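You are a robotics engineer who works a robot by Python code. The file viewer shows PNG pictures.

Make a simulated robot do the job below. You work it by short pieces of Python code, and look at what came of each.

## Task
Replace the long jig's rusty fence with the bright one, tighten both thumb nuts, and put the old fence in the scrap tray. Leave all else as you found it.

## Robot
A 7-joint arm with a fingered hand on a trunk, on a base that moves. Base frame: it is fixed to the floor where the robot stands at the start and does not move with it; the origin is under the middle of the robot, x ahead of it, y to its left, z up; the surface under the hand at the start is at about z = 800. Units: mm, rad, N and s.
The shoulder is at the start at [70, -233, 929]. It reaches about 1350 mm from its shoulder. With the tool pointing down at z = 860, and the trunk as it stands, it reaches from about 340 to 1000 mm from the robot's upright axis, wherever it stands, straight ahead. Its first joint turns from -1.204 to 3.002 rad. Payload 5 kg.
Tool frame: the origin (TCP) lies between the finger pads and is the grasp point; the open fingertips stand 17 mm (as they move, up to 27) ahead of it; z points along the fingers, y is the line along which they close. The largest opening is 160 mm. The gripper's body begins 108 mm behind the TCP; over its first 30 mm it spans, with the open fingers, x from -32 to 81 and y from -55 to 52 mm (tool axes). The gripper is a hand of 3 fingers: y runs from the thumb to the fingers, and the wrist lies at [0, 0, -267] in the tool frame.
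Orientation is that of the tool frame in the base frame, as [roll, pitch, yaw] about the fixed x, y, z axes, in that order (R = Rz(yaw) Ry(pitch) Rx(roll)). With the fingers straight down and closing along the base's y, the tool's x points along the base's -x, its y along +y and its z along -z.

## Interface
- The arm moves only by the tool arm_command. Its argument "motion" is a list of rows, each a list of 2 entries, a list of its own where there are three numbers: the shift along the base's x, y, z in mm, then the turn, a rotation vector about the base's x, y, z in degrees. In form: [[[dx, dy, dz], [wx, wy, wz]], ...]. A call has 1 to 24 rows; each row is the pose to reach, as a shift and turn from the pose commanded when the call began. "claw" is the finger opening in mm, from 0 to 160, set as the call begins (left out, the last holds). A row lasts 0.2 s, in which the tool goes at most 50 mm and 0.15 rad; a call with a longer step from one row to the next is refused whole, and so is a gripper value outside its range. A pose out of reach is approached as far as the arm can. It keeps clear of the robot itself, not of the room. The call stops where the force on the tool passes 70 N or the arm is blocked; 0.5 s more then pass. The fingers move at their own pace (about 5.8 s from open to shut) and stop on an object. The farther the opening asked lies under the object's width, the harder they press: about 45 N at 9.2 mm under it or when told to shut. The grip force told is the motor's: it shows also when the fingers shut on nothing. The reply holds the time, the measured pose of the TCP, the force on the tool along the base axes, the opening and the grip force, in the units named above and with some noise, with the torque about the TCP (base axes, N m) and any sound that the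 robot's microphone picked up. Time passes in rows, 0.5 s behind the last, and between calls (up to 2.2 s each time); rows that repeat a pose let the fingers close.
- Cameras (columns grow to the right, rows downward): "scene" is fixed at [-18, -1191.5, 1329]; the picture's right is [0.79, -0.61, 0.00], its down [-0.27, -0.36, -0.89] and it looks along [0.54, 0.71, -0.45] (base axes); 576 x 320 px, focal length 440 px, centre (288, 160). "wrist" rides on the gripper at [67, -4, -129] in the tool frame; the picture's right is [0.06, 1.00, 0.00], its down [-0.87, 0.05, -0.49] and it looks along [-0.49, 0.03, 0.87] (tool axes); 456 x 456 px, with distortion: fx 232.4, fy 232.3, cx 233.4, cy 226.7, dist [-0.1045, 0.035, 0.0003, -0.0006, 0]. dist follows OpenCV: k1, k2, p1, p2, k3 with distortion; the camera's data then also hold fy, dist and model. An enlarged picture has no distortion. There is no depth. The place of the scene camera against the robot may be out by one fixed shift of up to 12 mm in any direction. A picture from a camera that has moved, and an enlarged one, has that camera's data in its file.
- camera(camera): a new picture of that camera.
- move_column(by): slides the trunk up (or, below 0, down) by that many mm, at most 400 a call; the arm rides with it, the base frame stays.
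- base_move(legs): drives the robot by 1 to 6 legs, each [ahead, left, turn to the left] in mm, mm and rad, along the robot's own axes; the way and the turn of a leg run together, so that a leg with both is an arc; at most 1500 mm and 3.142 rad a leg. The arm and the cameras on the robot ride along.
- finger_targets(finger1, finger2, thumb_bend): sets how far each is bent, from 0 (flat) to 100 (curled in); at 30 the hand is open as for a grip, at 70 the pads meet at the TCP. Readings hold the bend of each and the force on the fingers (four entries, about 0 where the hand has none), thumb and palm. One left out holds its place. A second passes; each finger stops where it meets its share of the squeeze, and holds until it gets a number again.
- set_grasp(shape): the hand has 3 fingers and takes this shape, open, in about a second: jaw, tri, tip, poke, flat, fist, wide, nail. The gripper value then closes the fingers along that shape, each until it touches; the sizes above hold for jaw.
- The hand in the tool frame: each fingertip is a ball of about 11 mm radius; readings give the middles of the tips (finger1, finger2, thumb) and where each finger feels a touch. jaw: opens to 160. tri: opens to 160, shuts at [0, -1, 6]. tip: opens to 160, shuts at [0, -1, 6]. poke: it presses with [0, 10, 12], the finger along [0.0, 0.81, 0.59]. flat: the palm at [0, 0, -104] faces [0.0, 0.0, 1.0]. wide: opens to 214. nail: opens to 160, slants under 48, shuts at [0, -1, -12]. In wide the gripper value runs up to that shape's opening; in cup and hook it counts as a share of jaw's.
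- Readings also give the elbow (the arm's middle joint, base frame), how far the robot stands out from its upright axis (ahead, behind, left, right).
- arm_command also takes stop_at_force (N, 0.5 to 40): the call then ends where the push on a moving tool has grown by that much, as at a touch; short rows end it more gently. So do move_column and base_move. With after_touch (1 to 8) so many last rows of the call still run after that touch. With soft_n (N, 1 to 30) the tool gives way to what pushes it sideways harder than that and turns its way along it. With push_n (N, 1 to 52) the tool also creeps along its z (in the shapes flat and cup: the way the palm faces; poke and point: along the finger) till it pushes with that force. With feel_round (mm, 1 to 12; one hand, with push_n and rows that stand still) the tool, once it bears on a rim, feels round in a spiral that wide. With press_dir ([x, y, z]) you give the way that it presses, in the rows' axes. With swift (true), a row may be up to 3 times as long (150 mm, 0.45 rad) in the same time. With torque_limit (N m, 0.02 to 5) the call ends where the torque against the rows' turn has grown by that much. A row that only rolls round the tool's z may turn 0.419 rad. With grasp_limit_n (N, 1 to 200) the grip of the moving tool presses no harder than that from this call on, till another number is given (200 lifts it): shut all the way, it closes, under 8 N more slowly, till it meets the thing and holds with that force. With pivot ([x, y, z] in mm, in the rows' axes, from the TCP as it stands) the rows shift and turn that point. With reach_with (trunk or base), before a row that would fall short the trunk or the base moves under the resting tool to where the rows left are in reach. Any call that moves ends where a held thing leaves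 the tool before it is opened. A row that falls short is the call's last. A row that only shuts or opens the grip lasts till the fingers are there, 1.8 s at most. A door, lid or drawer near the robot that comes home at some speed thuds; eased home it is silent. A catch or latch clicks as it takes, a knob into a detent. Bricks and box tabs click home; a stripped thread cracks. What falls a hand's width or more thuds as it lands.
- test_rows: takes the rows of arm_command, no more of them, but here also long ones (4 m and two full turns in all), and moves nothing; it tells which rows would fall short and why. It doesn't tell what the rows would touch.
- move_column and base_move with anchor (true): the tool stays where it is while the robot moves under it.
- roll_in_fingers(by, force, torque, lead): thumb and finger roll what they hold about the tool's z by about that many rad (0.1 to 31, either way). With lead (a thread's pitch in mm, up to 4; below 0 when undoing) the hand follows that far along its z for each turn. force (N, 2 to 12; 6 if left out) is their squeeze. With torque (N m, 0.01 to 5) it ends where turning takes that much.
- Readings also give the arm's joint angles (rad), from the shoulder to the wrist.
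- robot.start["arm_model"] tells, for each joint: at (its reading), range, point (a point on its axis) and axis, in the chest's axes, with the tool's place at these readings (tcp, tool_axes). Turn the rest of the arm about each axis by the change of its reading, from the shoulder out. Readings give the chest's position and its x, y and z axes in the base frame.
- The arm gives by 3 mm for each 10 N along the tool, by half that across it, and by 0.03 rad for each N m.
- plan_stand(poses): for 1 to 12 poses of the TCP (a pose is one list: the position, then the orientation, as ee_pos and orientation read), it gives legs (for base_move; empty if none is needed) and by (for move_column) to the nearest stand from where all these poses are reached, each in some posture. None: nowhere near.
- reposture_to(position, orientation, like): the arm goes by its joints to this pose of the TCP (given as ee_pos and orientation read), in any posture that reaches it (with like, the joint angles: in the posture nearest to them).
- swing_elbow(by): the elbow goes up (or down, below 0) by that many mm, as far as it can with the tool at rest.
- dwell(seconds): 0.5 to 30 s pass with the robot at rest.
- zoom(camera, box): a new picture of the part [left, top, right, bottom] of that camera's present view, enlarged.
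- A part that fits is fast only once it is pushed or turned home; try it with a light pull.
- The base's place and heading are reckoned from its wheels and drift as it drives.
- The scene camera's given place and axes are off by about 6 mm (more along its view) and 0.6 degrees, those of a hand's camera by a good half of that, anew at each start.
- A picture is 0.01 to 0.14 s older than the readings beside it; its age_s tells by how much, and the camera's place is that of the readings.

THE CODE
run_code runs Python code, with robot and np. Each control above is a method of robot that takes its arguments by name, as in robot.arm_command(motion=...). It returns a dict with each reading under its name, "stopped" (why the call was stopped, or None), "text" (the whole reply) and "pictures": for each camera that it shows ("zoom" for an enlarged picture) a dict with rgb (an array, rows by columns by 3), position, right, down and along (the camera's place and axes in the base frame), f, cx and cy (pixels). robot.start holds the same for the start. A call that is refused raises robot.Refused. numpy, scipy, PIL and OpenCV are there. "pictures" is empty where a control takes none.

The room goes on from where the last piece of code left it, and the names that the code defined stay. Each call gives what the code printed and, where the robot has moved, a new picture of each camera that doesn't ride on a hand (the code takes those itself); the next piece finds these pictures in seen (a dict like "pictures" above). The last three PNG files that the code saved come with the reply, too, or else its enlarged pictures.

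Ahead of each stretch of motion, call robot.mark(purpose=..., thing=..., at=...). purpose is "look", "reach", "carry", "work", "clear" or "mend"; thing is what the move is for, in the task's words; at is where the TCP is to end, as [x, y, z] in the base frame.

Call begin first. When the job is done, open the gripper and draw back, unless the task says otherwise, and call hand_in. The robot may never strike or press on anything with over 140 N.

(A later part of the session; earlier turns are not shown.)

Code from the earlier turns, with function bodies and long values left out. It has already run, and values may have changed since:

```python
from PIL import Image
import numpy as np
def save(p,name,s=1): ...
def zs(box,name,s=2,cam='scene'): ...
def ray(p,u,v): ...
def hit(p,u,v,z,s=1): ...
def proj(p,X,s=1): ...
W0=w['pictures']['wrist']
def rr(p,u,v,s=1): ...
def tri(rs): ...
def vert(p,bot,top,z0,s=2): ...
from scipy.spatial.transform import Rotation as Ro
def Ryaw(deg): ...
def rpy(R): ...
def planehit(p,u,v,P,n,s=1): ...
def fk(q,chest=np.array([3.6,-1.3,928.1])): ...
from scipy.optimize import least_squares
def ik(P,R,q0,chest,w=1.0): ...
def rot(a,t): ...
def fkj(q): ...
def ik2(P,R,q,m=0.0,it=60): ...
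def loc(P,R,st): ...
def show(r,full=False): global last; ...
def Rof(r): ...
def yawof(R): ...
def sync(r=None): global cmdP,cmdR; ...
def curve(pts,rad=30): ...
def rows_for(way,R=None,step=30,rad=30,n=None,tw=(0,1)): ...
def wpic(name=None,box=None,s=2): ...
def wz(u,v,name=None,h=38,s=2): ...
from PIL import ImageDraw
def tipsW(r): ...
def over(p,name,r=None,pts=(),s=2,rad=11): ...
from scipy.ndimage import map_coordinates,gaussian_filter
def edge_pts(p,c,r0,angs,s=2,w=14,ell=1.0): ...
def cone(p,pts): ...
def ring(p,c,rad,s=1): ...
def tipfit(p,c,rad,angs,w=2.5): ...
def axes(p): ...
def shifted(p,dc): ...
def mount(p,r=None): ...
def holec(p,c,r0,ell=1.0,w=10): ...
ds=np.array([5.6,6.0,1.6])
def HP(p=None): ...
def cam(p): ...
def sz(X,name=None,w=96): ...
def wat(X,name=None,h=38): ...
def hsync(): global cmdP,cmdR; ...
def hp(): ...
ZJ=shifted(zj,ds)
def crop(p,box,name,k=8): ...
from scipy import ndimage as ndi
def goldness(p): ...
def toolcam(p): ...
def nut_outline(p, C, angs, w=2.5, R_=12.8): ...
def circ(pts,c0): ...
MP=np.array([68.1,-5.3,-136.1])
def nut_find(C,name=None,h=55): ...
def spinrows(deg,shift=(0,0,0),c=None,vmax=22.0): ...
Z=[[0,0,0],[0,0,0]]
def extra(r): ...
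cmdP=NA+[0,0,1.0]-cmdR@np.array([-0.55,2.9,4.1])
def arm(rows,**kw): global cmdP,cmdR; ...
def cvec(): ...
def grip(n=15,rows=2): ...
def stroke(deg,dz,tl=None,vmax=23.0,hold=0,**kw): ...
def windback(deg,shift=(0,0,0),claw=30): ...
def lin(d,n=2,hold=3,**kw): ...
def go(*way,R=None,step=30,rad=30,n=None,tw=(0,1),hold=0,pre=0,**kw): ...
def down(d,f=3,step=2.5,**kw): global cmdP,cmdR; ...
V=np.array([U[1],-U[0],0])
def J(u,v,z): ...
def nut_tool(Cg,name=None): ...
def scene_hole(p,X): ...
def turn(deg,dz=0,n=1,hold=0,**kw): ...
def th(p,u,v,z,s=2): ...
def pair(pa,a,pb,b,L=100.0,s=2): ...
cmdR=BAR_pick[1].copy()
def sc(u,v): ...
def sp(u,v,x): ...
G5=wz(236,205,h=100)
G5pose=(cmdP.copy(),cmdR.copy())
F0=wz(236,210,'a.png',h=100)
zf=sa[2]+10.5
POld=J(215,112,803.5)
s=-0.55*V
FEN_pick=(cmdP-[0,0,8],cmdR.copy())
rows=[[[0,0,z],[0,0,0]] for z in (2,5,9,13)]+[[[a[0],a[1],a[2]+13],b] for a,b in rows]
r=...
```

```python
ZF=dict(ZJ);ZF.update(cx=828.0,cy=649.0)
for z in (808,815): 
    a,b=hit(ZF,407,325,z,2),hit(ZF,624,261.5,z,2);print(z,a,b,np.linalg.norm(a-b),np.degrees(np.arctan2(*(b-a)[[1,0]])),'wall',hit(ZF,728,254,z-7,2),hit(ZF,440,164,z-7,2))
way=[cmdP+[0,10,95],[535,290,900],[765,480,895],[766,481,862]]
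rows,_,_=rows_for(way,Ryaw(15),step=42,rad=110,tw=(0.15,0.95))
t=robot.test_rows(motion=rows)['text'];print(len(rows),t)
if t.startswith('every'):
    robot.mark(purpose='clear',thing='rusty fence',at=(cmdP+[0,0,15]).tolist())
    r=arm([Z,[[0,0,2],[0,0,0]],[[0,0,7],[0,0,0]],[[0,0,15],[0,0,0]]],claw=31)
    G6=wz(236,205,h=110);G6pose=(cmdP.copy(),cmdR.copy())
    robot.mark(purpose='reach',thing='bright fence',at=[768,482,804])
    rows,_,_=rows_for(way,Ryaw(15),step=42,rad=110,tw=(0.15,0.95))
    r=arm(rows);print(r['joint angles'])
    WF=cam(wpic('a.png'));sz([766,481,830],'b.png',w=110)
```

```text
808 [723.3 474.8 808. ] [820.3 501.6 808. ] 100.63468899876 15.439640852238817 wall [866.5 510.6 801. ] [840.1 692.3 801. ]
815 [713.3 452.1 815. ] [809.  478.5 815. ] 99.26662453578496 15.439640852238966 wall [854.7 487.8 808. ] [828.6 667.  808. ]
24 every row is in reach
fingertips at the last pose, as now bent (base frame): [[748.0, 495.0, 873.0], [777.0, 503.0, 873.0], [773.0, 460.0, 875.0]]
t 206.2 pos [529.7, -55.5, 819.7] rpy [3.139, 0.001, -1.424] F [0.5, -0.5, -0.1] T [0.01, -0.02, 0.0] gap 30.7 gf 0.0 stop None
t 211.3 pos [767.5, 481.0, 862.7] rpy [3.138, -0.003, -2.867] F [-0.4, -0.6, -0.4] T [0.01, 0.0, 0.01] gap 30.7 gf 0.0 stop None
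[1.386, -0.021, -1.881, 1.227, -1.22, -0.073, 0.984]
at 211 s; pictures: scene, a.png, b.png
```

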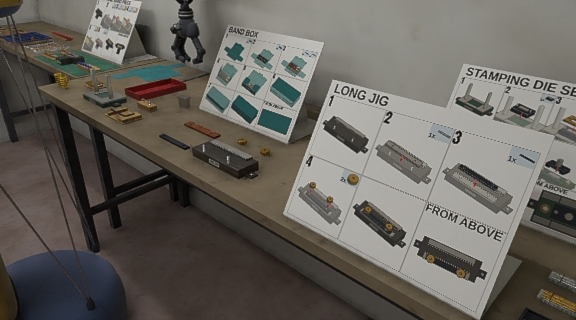

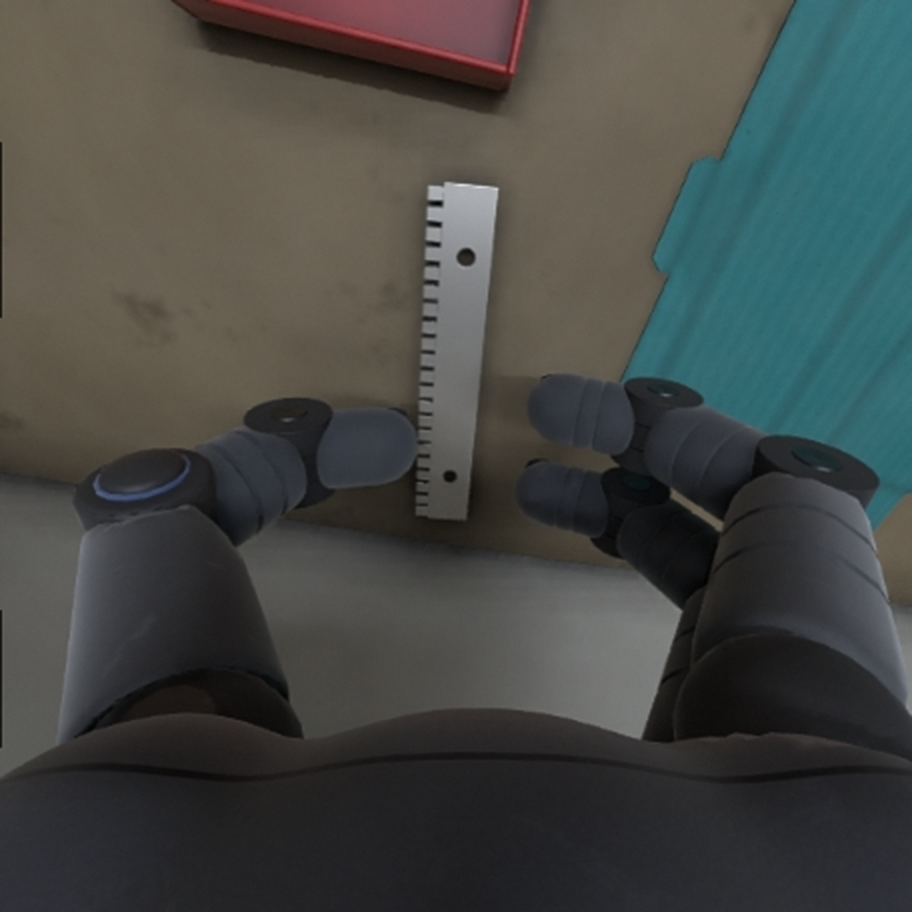

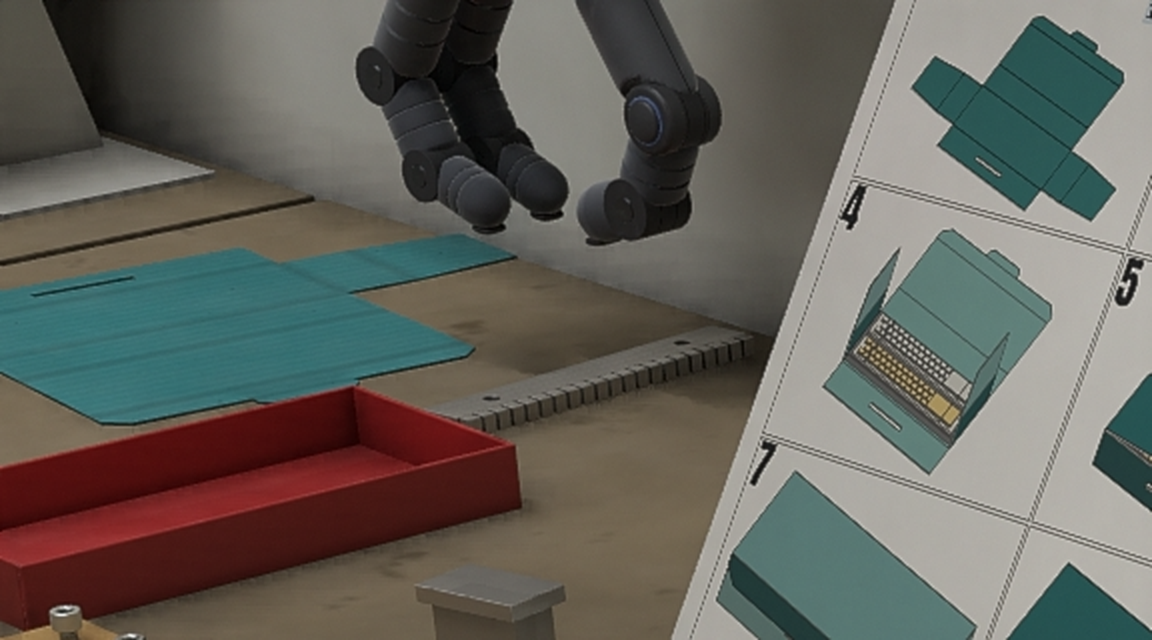

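```python
def tz(X,name=None,h=38):
    return toolcam(wz(*proj(toolcam(W0),X),name=name,h=h))
def pv(p,X):
    d=(X-p['position'])@axes(p);return p['cx']+p['f']*d[...,0]/d[...,2],p['cy']+p['f']*d[...,1]/d[...,2]
def circle_find(p,C,r0,search=2.5,angs=range(0,360,6),w=0.35,sign=0):
    im=gaussian_filter(np.asarray(p['rgb']).astype(float),(0.7,0.7,0));t=np.radians(list(angs));D=np.c_[np.cos(t),np.sin(t),0*t];C=np.array(C,float)
    def samp(X):
        u,v=pv(p,X);return np.stack([map_coordinates(im[...,k],[v,u],order=1) for k in range(3)],-1)
    g=np.arange(-search,search+.01,0.12);O=np.stack(np.meshgrid(g,g,[0.]),-1).reshape(-1,3)
    df=samp(C+O[:,None]+D*(r0+.18))-samp(C+O[:,None]+D*(r0-.18))
    sc_=np.sqrt(np.linalg.norm(df,axis=-1) if sign==0 else np.clip(sign*df.sum(-1),0,None)).sum(1)
    C=C+O[np.argmax(sc_)]
    rs=np.arange(r0-w,r0+w,0.01);X=C+D[:,None]*rs[None,:,None];pr=ndi.gaussian_filter1d(samp(X),5,axis=1,order=1,mode='nearest')
    gm=np.linalg.norm(pr,axis=-1) if sign==0 else sign*pr.sum(-1)
    pts=X[np.arange(len(t)),gm.argmax(1),:2]
    s=least_squares(lambda x:np.linalg.norm(pts-x[:2],axis=1)-x[2],[C[0],C[1],r0],loss='soft_l1',f_scale=0.05)
    return np.array([s.x[0],s.x[1],C[2]]),s.x[2],np.median(np.abs(s.fun))
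def drawc(p,name,circles,s=2):
    im=Image.fromarray(np.asarray(p['rgb']).astype(np.uint8));im=im.resize((im.width*s,im.height*s),Image.LANCZOS);d=ImageDraw.Draw(im)
    for C,r0,col in circles:
        for t in np.linspace(0,2*np.pi,37):
            u,v=proj(p,C+r0*np.array([np.cos(t),np.sin(t),0]),s);d.ellipse([u-1,v-1,u+1,v+1],fill=col)
    im.save(name)
def two(a,b,r0,names=None,**kw):
    out=[]
    for i,c in enumerate((a,b)):
        p=tz(c);C,rad,e=circle_find(p,c,r0,**kw);out.append(C);print('   r',round(rad,2),'e',round(e,3),end='')
        if names: drawc(p,names[i],[(C,rad,(255,0,0))])
    k=100/np.linalg.norm(out[0]-out[1]);a,b=[MP+(c-MP)*k for c in out]
    print('\n   a',np.round(a,2).tolist(),'b',np.round(b,2).tolist(),'ang',round(np.degrees(np.arctan2(b[1]-a[1],b[0]-a[0])),2))
    return a,b
a,b=pair(WF,(450,476),WF,(466,257));a,b=two(a,b,3.4,sign=1)
mid=(a+b)/2;ang=np.degrees(np.arctan2(b[1]-a[1],b[0]-a[0]))
print('wall',cmdP+cmdR@th(WF,440,541,mid[2]+7),'tray',cmdP+cmdR@th(WF,513,76,mid[2]-18),cmdP+cmdR@th(WF,507,88,mid[2]+7))
Rn=Ryaw(yawof(cmdR)-ang);tgt=cmdP+cmdR@mid-Rn@np.array([0,2.2,-4.4]);print(tgt,yawof(Rn))
r=go(tgt+[0,0,38],tgt+[0,0,7],R=Rn,step=14,rad=15,tw=(0,0.6),claw=27)
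a,b=two([-50,2.2,2.6],[50,2.2,2.6],3.4,('b.png','c.png'),sign=1);wz(236,215,'a.png',h=120)
```

```text
r 3.49 e 0.031   r 3.52 e 0.054
   a [-53.08, -6.2, 54.94] b [46.91, -4.48, 54.94] ang 0.99
wall [864.9 497.1 800.1] tray [664.2 460.4 825.1] [662.8 460.  800.1]
[770.9 474.5 802.7] 14.011032784371583
t 212.9 pos [771.6, 474.6, 809.2] rpy [3.141, -0.002, -2.885] F [0.7, -0.4, -0.7] T [0.0, 0.02, 0.0] gap 26.6 gf 0.1 stop None
   r 3.46 e 0.044   r 3.53 e 0.045
   a [-50.4, 1.28, 2.84] b [49.6, 1.29, 2.84] ang 0.01
at 213 s; pictures: scene, b.png, c.png, a.png
```

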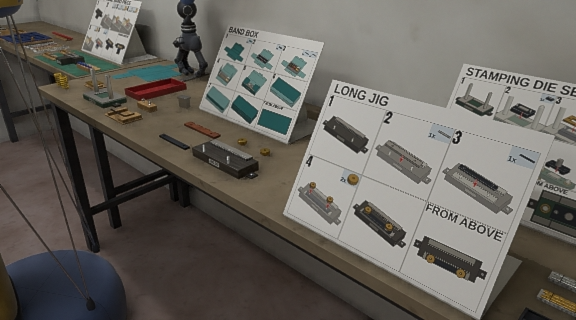

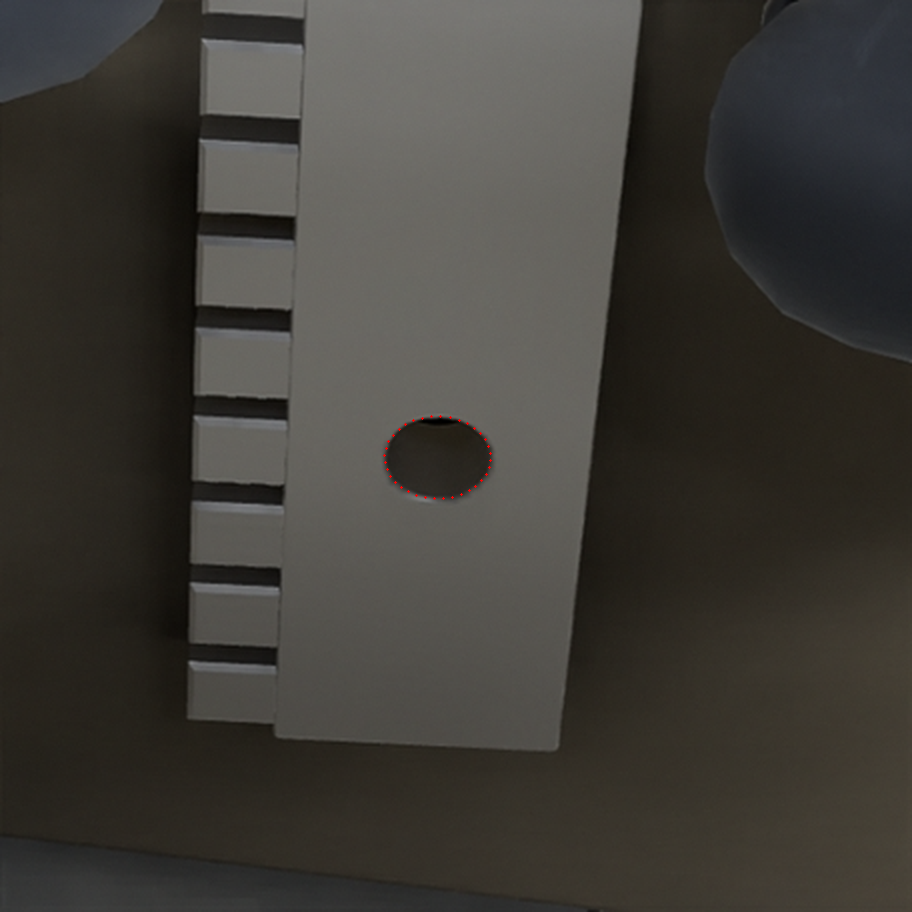

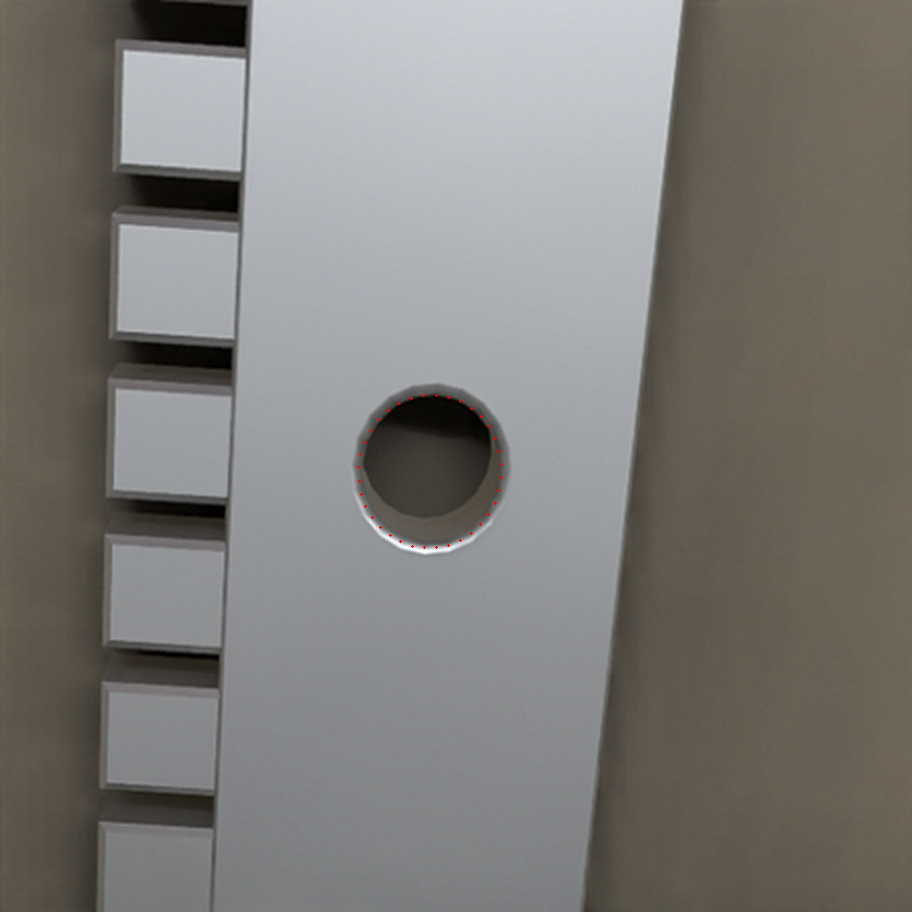

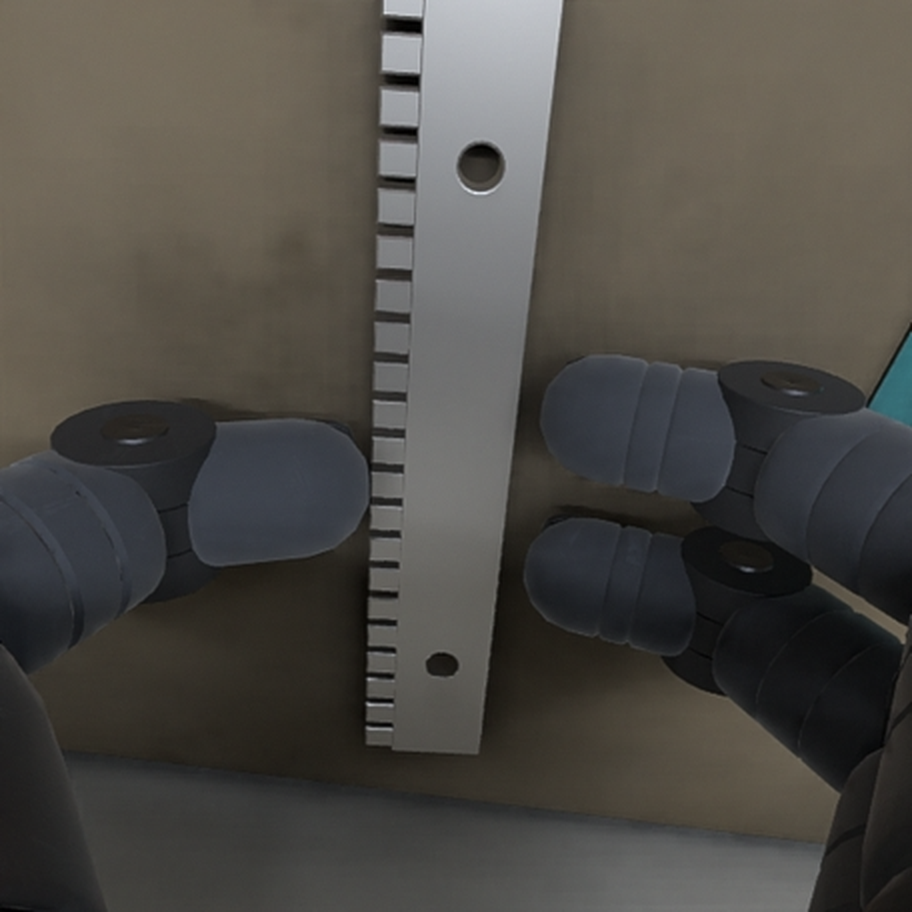

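```python
r=go(cmdP+cmdR@np.array([0.0,-0.9,7.1]),n=3)
a,b=two([-50,2.2,-4.2],[50,2.2,-4.2],3.45,sign=1)
if -5.6<a[2]<-3.4:
    r=grip(20,3)
    a0,b0=two(a,b,3.45,sign=1)
    robot.mark(purpose='carry',thing='bright fence: onto the studs',at=FEN_pick[0].tolist())
    r=arm([[[0,0,z],[0,0,0]] for z in (1.5,4.5,9,14)]);extra(r)
    a1,b1=two(a,b,3.45,sign=1)
wz(236,215,'a.png',h=120);sz([766,481,820],'b.png')
```

```text
t 213.8 pos [771.7, 473.1, 802.9] rpy [3.141, -0.002, -2.885] F [-0.1, -0.3, 0.6] T [-0.03, 0.0, -0.03] gap 26.6 gf 0.0 stop None
   r 3.46 e 0.033   r 3.54 e 0.048
   a [-50.44, 2.7, -3.97] b [49.56, 2.74, -3.97] ang 0.02
t 215.2 pos [772.3, 472.8, 804.9] rpy [-3.14, -0.002, -2.887] F [-0.2, -1.0, 1.5] T [-0.06, 0.03, -0.02] gap 17.5 gf 20.5 stop None
    mean force: [0.05, 0.01, 0.92] | bend: [71.0, 71.0, 55.0] | finger forces: [9.3, 7.4, 0.1, 0.1, 17.1, 0.0] | fingertips: [[14.3, 18.0, -12.5], [-14.6, 17.6, -11.6], [0.4, -22.0, -12.8]] | touch: [[15.5, 10.7, -2.1], [-13.6, 11.3, -1.5], [-0.9, -15.2, -2.3]]
   r 3.46 e 0.028   r 3.53 e 0.054
   a [-50.46, 1.39, -3.49] b [49.54, 1.59, -3.49] ang 0.12
t 216.5 pos [771.6, 472.1, 817.0] rpy [3.141, 0.0, -2.885] F [0.3, -0.1, -2.0] T [0.04, 0.03, -0.01] gap 16.2 gf 20.0 stop None
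    bend: [71.0, 71.0, 55.0] | finger forces: [9.0, 6.9, 0.0, 0.1, 15.9, 0.0] | fingertips: [[14.3, 18.0, -12.5], [-14.6, 17.6, -11.6], [0.4, -22.0, -12.8]] | touch: [[15.3, 11.5, -1.7], [-14.7, 11.2, -2.1], [-0.3, -14.6, -1.1]]
   r 3.47 e 0.037   r 3.51 e 0.048
   a [-50.39, 1.32, -3.49] b [49.61, 1.38, -3.49] ang 0.04
at 216 s; pictures: scene, a.png, b.png
```

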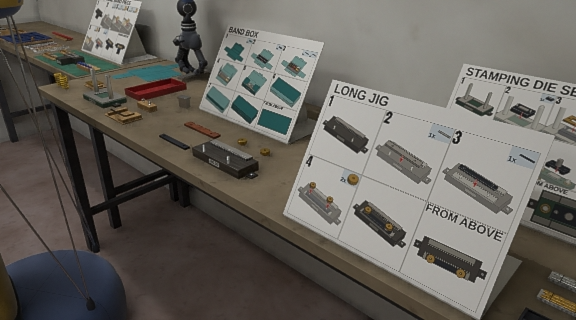

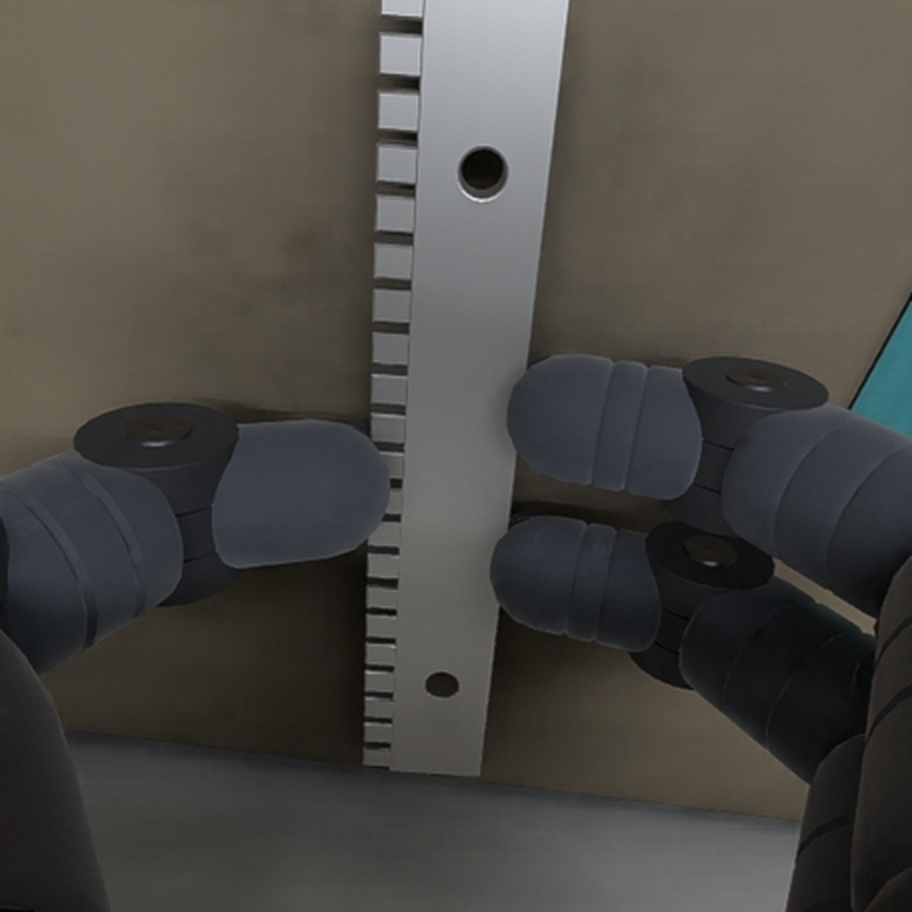

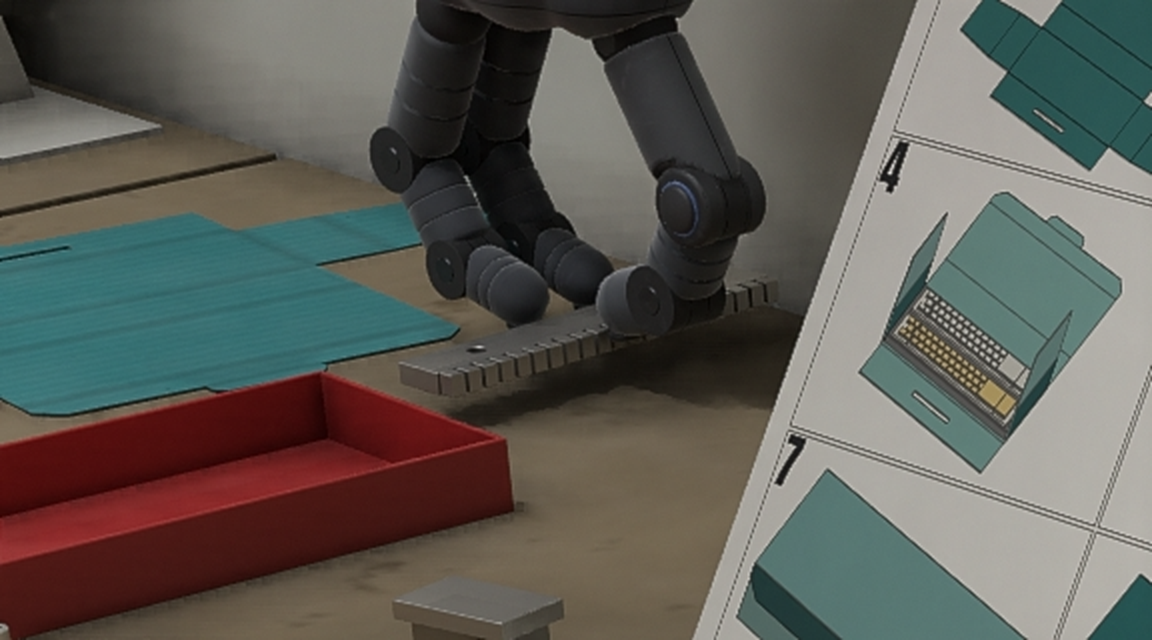

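```python
SAf,SBf=np.array([-49.76,1.64,-2.16]),np.array([50.24,1.53,-2.16])
SM=J(0,1.8,843)+Ryaw(98.0)@((SAf+SBf)/2);print(SM)
def rows_for(way,R=None,step=30,rad=30,n=None,tw=(0,1),ramp=0.25):
    R=cmdR if R is None else R
    out,s=curve([cmdP]+list(way),rad);L=s[-1]
    rv=Ro.from_matrix(R@cmdR.T).as_rotvec()
    if n is None: n=int(max(2,np.ceil(1.35*L/step),np.ceil(1.35*np.linalg.norm(rv)/0.135/(tw[1]-tw[0]))))
    n=min(n,24)
    t=(np.arange(n)+.5)/n; v=np.minimum(1,np.minimum(t,1-t)/ramp); f=np.cumsum(v)/v.sum()
    rows=[]
    for x in f:
        p=np.array([np.interp(x*L,s,out[:,k]) for k in range(3)])
        g=np.clip((x-tw[0])/(tw[1]-tw[0]),0,1)
        rows.append([(p-cmdP).tolist(),np.degrees(rv*g).tolist()])
    return rows,out[-1],R
Rn=Ryaw(98.1);tgt=SM-Rn@((a1+b1)/2);tgt[2]=854
rows,_,_=rows_for([cmdP+[-8,-4,62],[545,290,882],[tgt[0]+3,tgt[1]+12,882],tgt],Rn,n=24,rad=130,tw=(0.1,0.85),ramp=0.2)
pp=np.array([x[0] for x in rows]);print(np.linalg.norm(np.diff(np.vstack([[0,0,0],pp]),axis=0),axis=1));print((pp+cmdP)[[0,1,2,3,4,-5,-4,-3,-2,-1]])
t=robot.test_rows(motion=rows)['text'];print(t)
if t.startswith('every'):
    r=arm(rows);extra(r)
    a2,b2=two(a1,b1,3.45,sign=1)
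    I0=wz(236,210,'a.png',h=100);IB=tz(b2,'c.png');sz(J(0,0,845),'b.png')
```

```text
[ 450.5 -285.7  845.2]
[ 4.9 14.8 23.9 34.3 44.5 47.5 47.5 47.4 47.4 47.4 47.4 47.5 47.5 47.5
 47.5 47.5 47.5 47.5 47.5 44.5 34.6 24.6 14.5  4.9]
[[ 770.5  473.3  821.5]
 [ 768.6  472.4  836.1]
 [ 761.7  467.6  858.6]
 [ 737.   447.8  871.8]
 [ 702.9  420.   877.9]
 [ 463.5 -219.3  880.3]
 [ 458.  -253.3  877.3]
 [ 454.  -276.8  871. ]
 [ 452.4 -284.   858.5]
 [ 451.9 -285.9  854. ]]
every row is in reach
fingertips at the last pose, as now bent (base frame): [[438.0, -304.0, 866.0], [433.0, -274.0, 866.0], [475.0, -283.0, 867.0]]
t 222.0 pos [452.4, -287.4, 854.8] rpy [3.141, -0.002, -1.425] F [-0.1, -0.1, -2.2] T [0.06, 0.02, 0.0] gap 14.8 gf 19.9 stop None
    bend: [71.0, 71.0, 56.0] | finger forces: [9.0, 7.7, 0.0, 0.0, 16.5, 0.0] | fingertips: [[14.3, 18.0, -12.5], [-14.0, 17.7, -11.0], [-0.4, -22.2, -11.8]] | touch: [[15.2, 10.4, -1.4], [-15.3, 10.3, -0.4], [0.2, -14.7, -0.5]]
   r 3.58 e 0.065   r 3.59 e 0.042
   a [-50.36, 1.16, -2.45] b [49.64, 1.18, -2.45] ang 0.02
at 222 s; pictures: scene, a.png, c.png, b.png
```

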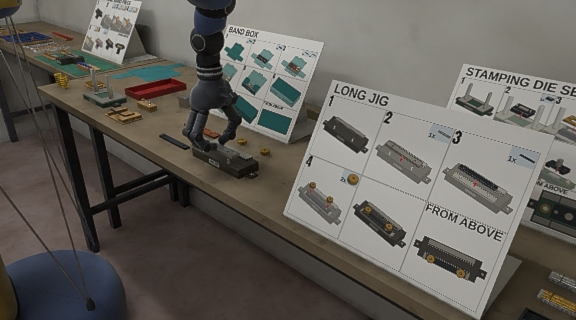

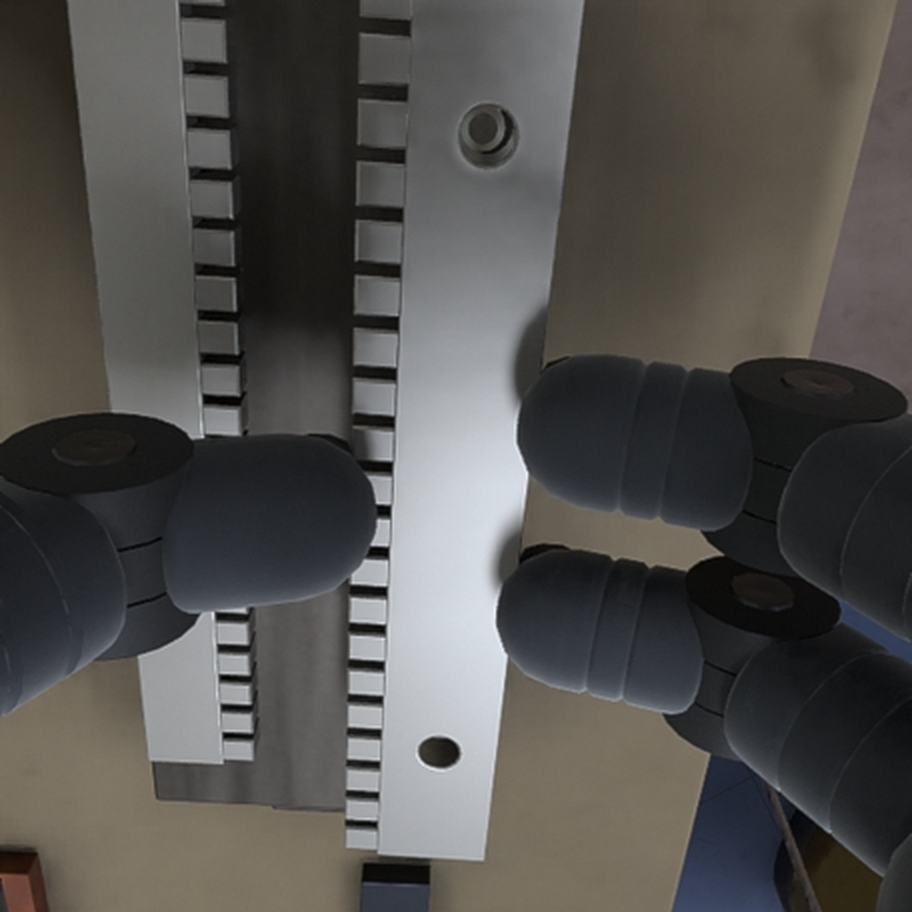

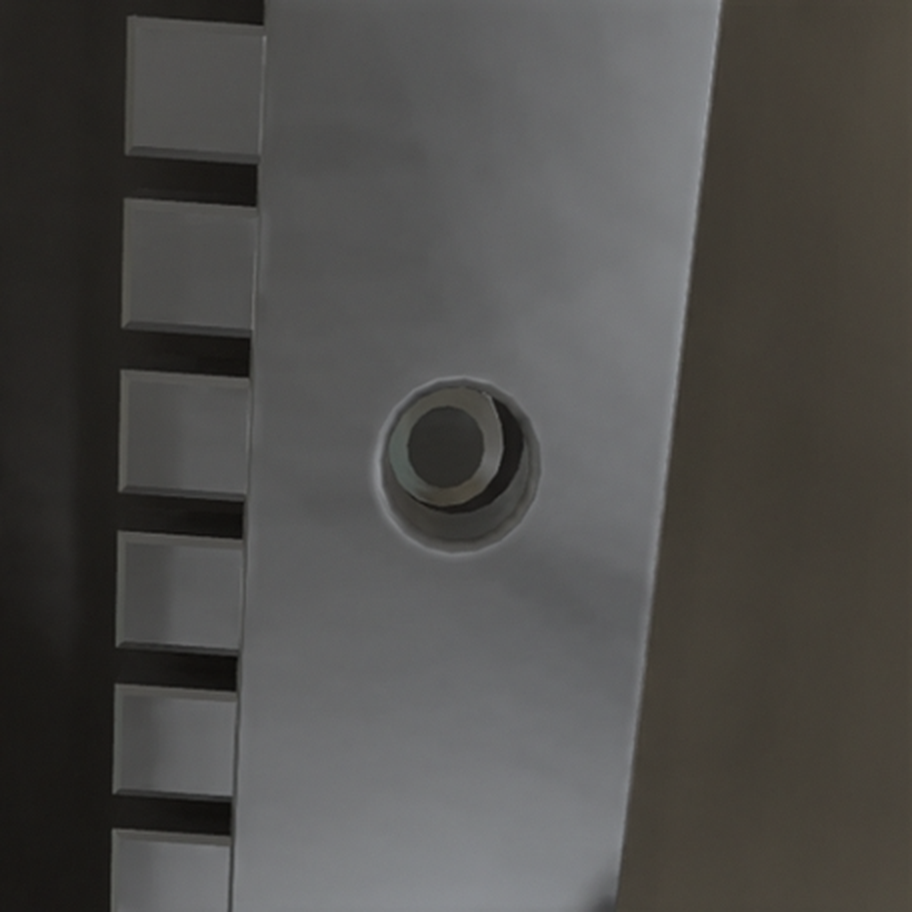

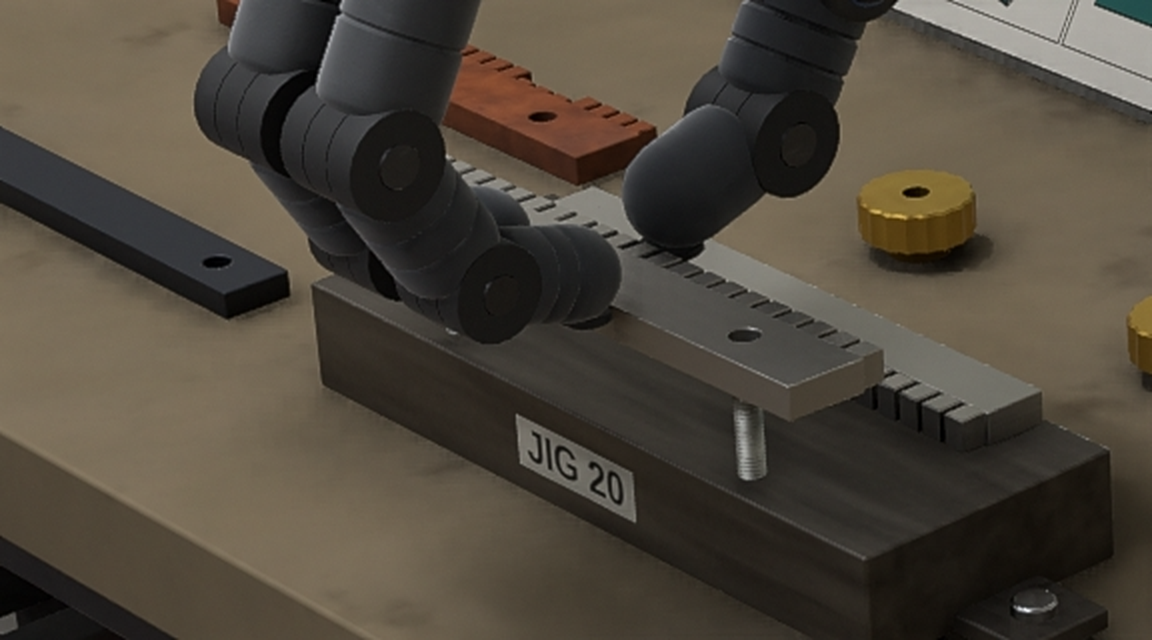

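```python
def yedge(p,z,xs,y0,w=1.5,sign=1):
    p=toolcam(p);im=gaussian_filter(np.asarray(p['rgb']).astype(float)[...,2],0.7);pts=[]
    for x in xs:
        ys=np.arange(y0-w,y0+w,0.02);u,v=pv(p,np.c_[ys*0+x,ys,ys*0+z]);g=sign*ndi.gaussian_filter1d(map_coordinates(im,[v,u],order=3),6,order=1,mode='nearest');pts.append((x,ys[g.argmax()]))
    pts=np.array(pts);s=least_squares(lambda c:c[0]*pts[:,0]+c[1]-pts[:,1],[0,y0],loss='soft_l1',f_scale=0.05)
    return np.degrees(s.x[0]),s.x[1],np.median(np.abs(s.fun))
xs=list(range(20,60,2))+list(range(-70,-48,2))
j0=yedge(F0,8.8,xs,-56.3);print(j0,th(F0,134,795,8.8),th(F0,212,798,8.8))
for z in (19.3,19.8,20.3,20.8):
    print(z,yedge(I0,z,xs,-57),th(I0,149,761,z),th(I0,222,763,z),'stud',np.round(th(IB,445,447,z-11),2).tolist())
print('hole B top',th(IB,457.5,467,-2.7),'bottom',th(IB,456,437,4.3))
```

```text
(np.float64(-0.1066857563196944), np.float64(-56.04744581225191), np.float64(0.023177337535400966)) [-74.8 -56.    8.8] [-74.6 -41.1   8.8]
19.3 (np.float64(-0.06933955328722144), np.float64(-56.06856621017494), np.float64(0.021625593214665173)) [-75.6 -55.9  19.3] [-75.3 -41.2  19.3] stud [48.91, 1.09, 8.3]
19.8 (np.float64(-0.0668154425581602), np.float64(-56.230831166961295), np.float64(0.022522854485679034)) [-76.1 -56.   19.8] [-75.7 -41.3  19.8] stud [48.85, 1.11, 8.8]
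20.3 (np.float64(-0.0661067890645912), np.float64(-56.39580771000012), np.float64(0.024956968896439946)) [-76.6 -56.2  20.3] [-76.2 -41.5  20.3] stud [48.78, 1.13, 9.3]
20.8 (np.float64(-0.06627572436829755), np.float64(-56.5573671843733), np.float64(0.023603887932360124)) [-77.  -56.4  20.8] [-76.6 -41.6  20.8] stud [48.71, 1.15, 9.8]
hole B top [49.5  1.3 -2.7] bottom [49.9  1.4  4.3]
at 222 s; pictures: none, as the robot has not moved
```

```python
s=cmdR@np.array([-0.85,-0.15,0]);z0=cmdP[2];P0=cmdP+s;R0_=cmdR.copy()
rows=[[(s+[0,0,-z]).tolist(),[0,0,0]] for z in (1.5,3.5,5.5,7.5,10,13,16,19,21,23,24.5)]
r=arm(rows,stop_at_force=5);extra(r);cmdP[:2]=P0[:2];cmdR=R0_;print('went down',z0-r['ee_pos'][2])
wz(236,210,'a.png',h=110);sz(J(0,0,845),'b.png')
```

```text
t 224.2 pos [452.4, -286.0, 839.9] rpy [-3.14, 0.0, -1.423] F [-2.3, 0.0, -2.0] T [-0.03, 0.0, 0.0] gap 14.9 gf 19.7 stop stopped in row 9: the force on the tool changed by as much as was asked; the commanded pose now lies on the row's line, as far along as the tool got
   (synced)
    bend: [71.0, 71.0, 56.0] | finger forces: [10.4, 7.7, 0.1, 0.1, 16.5, 0.1] | fingertips: [[14.3, 18.0, -12.5], [-14.0, 17.7, -11.0], [-0.4, -22.2, -11.8]] | touch: [[15.1, 11.1, -1.8], [-16.4, 10.9, -1.2], [1.1, -14.5, -1.1]] | stopped in row 9: the force on the tool changed by as much as was asked; the commanded pose now lies on the row's line, as far along as the tool got
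went down 14.10000000000025
at 224 s; pictures: scene, a.png, b.png
```

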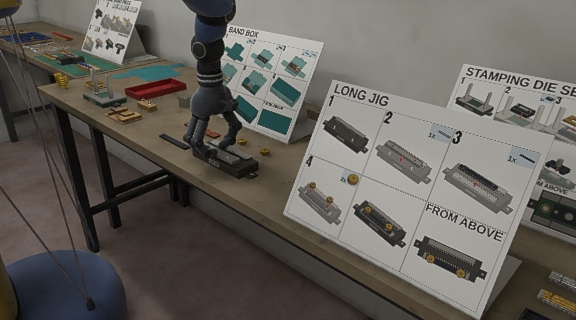

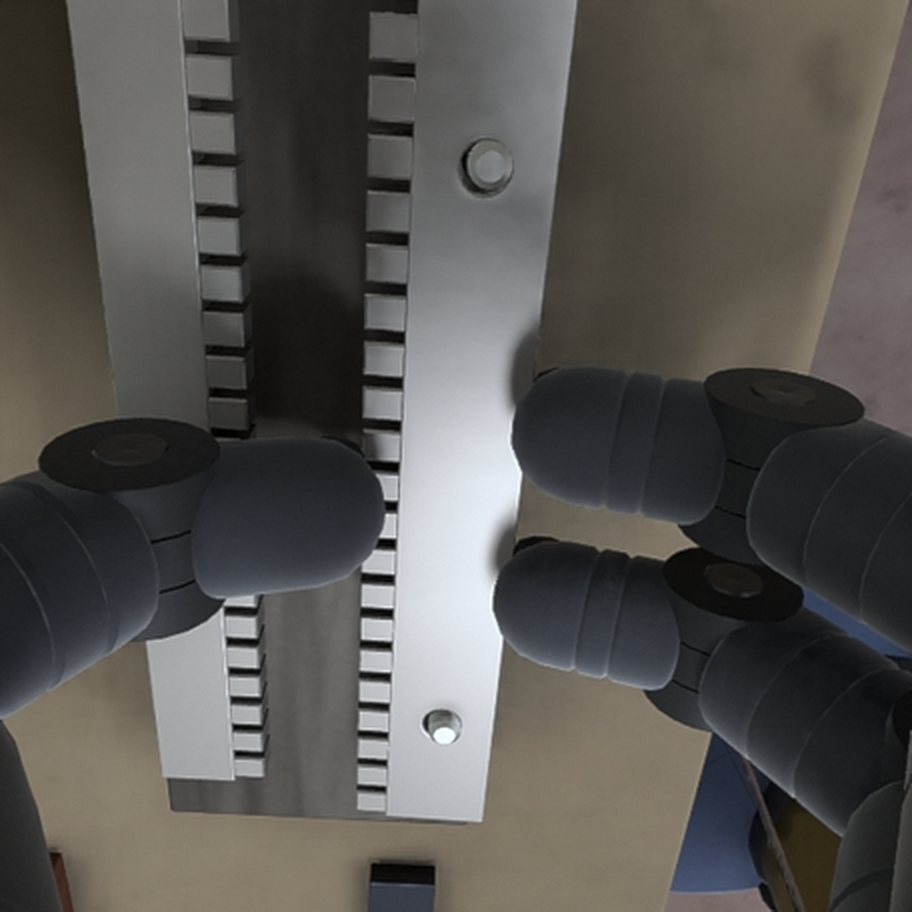

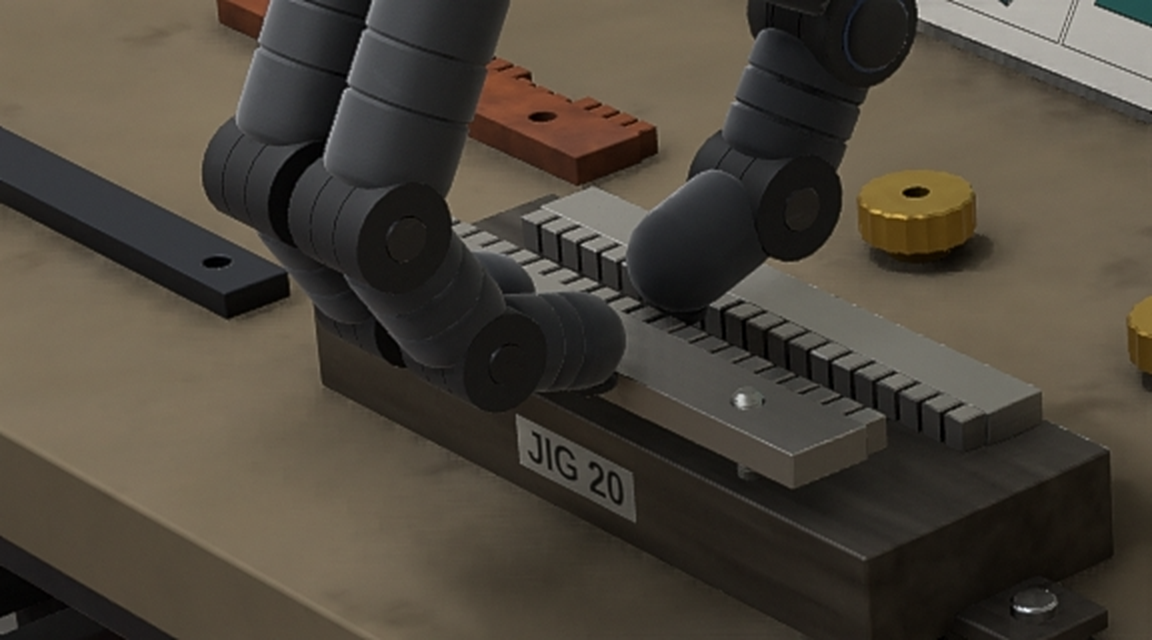

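```python
s=-0.7*V;P0=cmdP+s
rows=[[(s+[0,0,-z]).tolist(),[0,0,0]] for z in (0.7,2.2,4,6,7.5,9,10.5,11.5)]
r=arm(rows,stop_at_force=6);extra(r);cmdP[:2]=P0[:2];cmdR=R0_;print('went down',z0-r['ee_pos'][2])
wz(236,210,'a.png',h=110);sz(J(0,0,845),'b.png')
```

```text
t 226.2 pos [453.1, -285.6, 830.7] rpy [-3.141, 0.001, -1.423] F [0.4, 0.8, -1.4] T [0.01, -0.03, 0.02] gap 15.2 gf 20.2 stop stopped in row 8: the force on the tool changed by as much as was asked; the commanded pose now lies on the row's line, as far along as the tool got
   (synced)
    bend: [71.0, 71.0, 56.0] | finger forces: [8.7, 6.8, 0.0, 0.0, 15.3, 0.0] | fingertips: [[14.9, 19.1, -10.2], [-14.0, 17.7, -11.0], [-0.4, -22.2, -11.8]] | touch: [[13.8, 12.4, -2.4], [-16.3, 12.6, -1.1], [1.2, -14.8, -1.6]] | stopped in row 8: the force on the tool changed by as much as was asked; the commanded pose now lies on the row's line, as far along as the tool got
went down 23.300000000000182
at 226 s; pictures: scene, a.png, b.png
```

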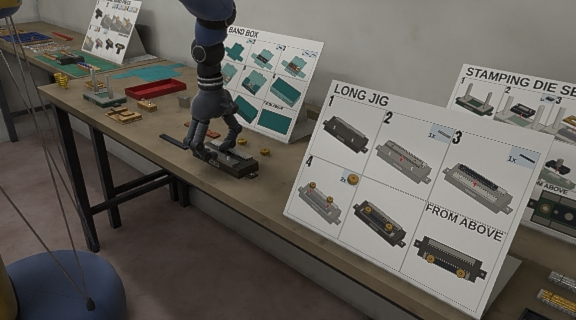

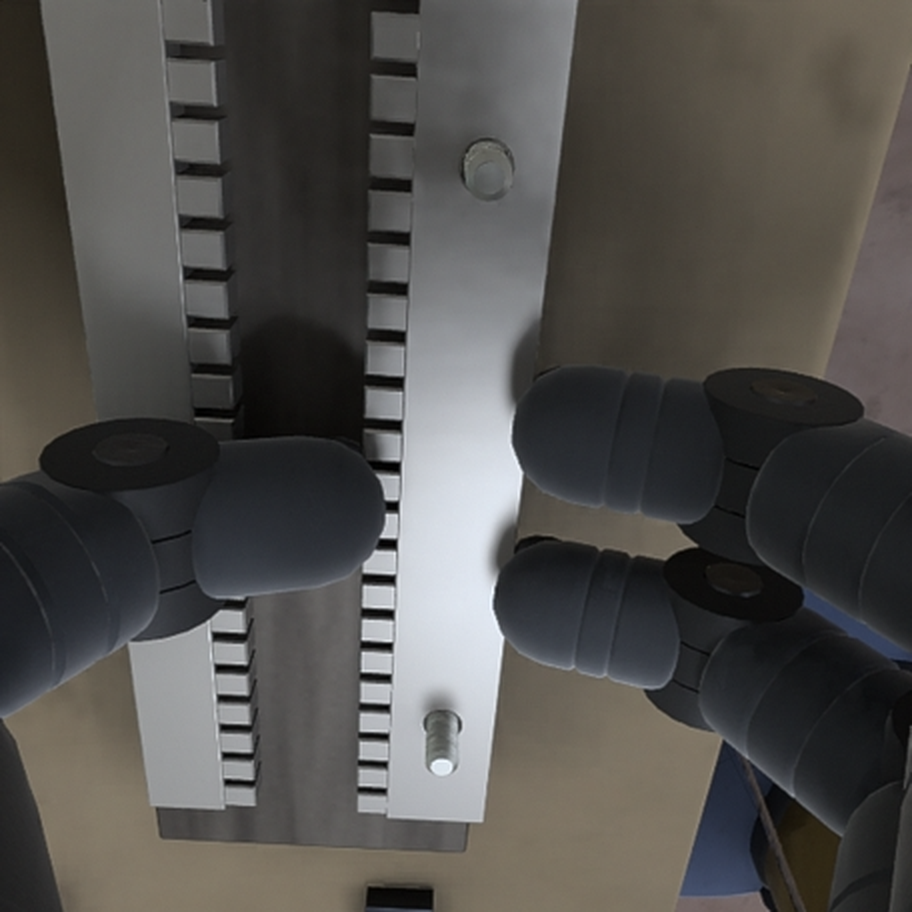

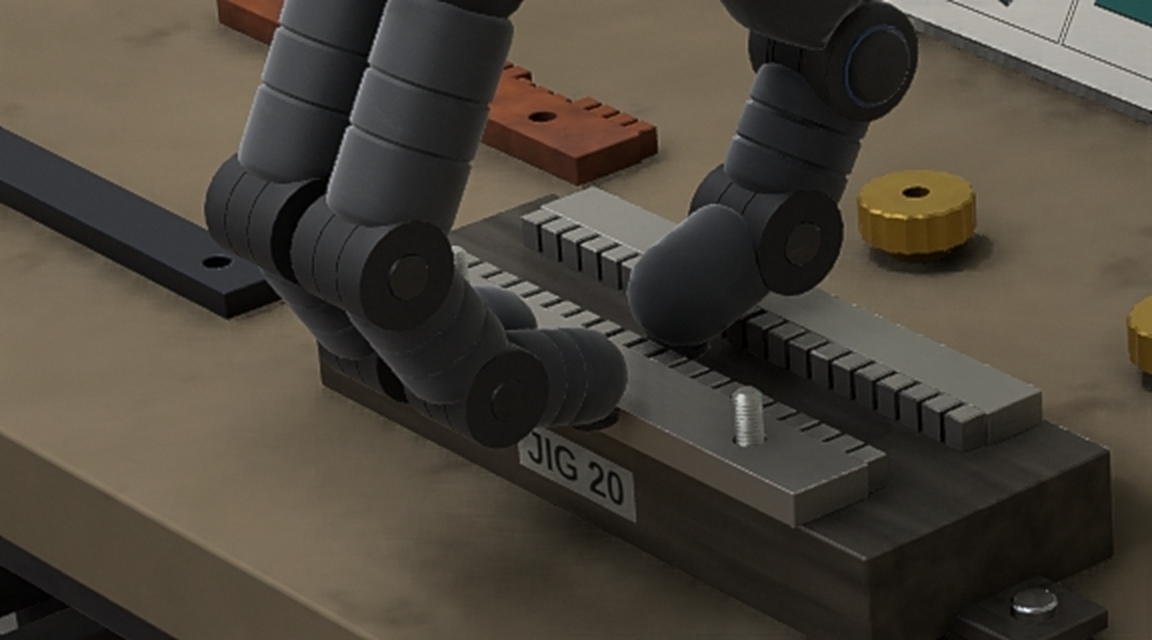

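```python
robot.mark(purpose='clear',thing='bright fence',at=(cmdP+[0,0,15]).tolist())
r=arm([Z,[[0,0,2],[0,0,0]],[[0,0,7],[0,0,0]],[[0,0,15],[0,0,0]]],claw=24)
I1=wz(236,210,'c.png',h=100)
sa,sb=two([-50.3,1.3,0.3],[49.7,1.3,0.3],1.97)
j1=yedge(I1,sa[2]+11,xs,-56.3);I1ref=(sa.copy(),sb.copy(),j1);print(j1)
SM2=cmdP+cmdR@((sa+sb)/2);print('stud mid',SM2,SM)
a,b=pair(G5,(428,717),G5,(468,138));print(a,b)
BM=G5pose[0]+G5pose[1]@((a+b)/2);ang=np.degrees(np.arctan2(b[1]-a[1],b[0]-a[0]))
Rn=Ryaw(yawof(G5pose[1])-ang);tgt=BM-Rn@np.array([0,-0.9,-4.7]);print(tgt,yawof(Rn))
robot.mark(purpose='reach',thing='clamp bar',at=tgt.tolist())
r=go(cmdP+[0,0,20],[tgt[0],tgt[1],cmdP[2]+20],tgt+[0,0,8],R=Rn,step=30,rad=35,claw=21)
a,b=two([-50,-0.9,3.3],[50,-0.9,3.3],3.55,('a.png','b.png'))
```

```text
t 228.1 pos [452.6, -285.7, 846.3] rpy [-3.141, -0.001, -1.423] F [-1.0, -0.2, 0.4] T [0.01, 0.0, -0.02] gap 24.2 gf 0.0 stop None
   r 2.0 e 0.014   r 1.98 e 0.016
   a [-49.85, 2.05, -0.02] b [50.15, 1.94, -0.02] ang -0.06
(np.float64(-0.1288197019006729), np.float64(-55.54772954951361), np.float64(0.01784067702266867))
stud mid [ 449.3 -285.6  845.7] [ 450.5 -285.7  845.2]
[-49.9  -0.9  12.7] [50.1 -0.9 12.7]
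[424.9 -82.2 801.2] 97.98969337834998
t 230.9 pos [425.9, -83.2, 809.9] rpy [3.14, -0.001, -1.423] F [-0.2, 0.3, -0.1] T [-0.04, -0.01, -0.02] gap 20.5 gf 0.1 stop None
   r 3.67 e 0.026   r 3.56 e 0.043
   a [-49.13, 0.03, 1.82] b [50.87, -0.05, 1.82] ang -0.04
at 231 s; pictures: scene, c.png, a.png, b.png
```

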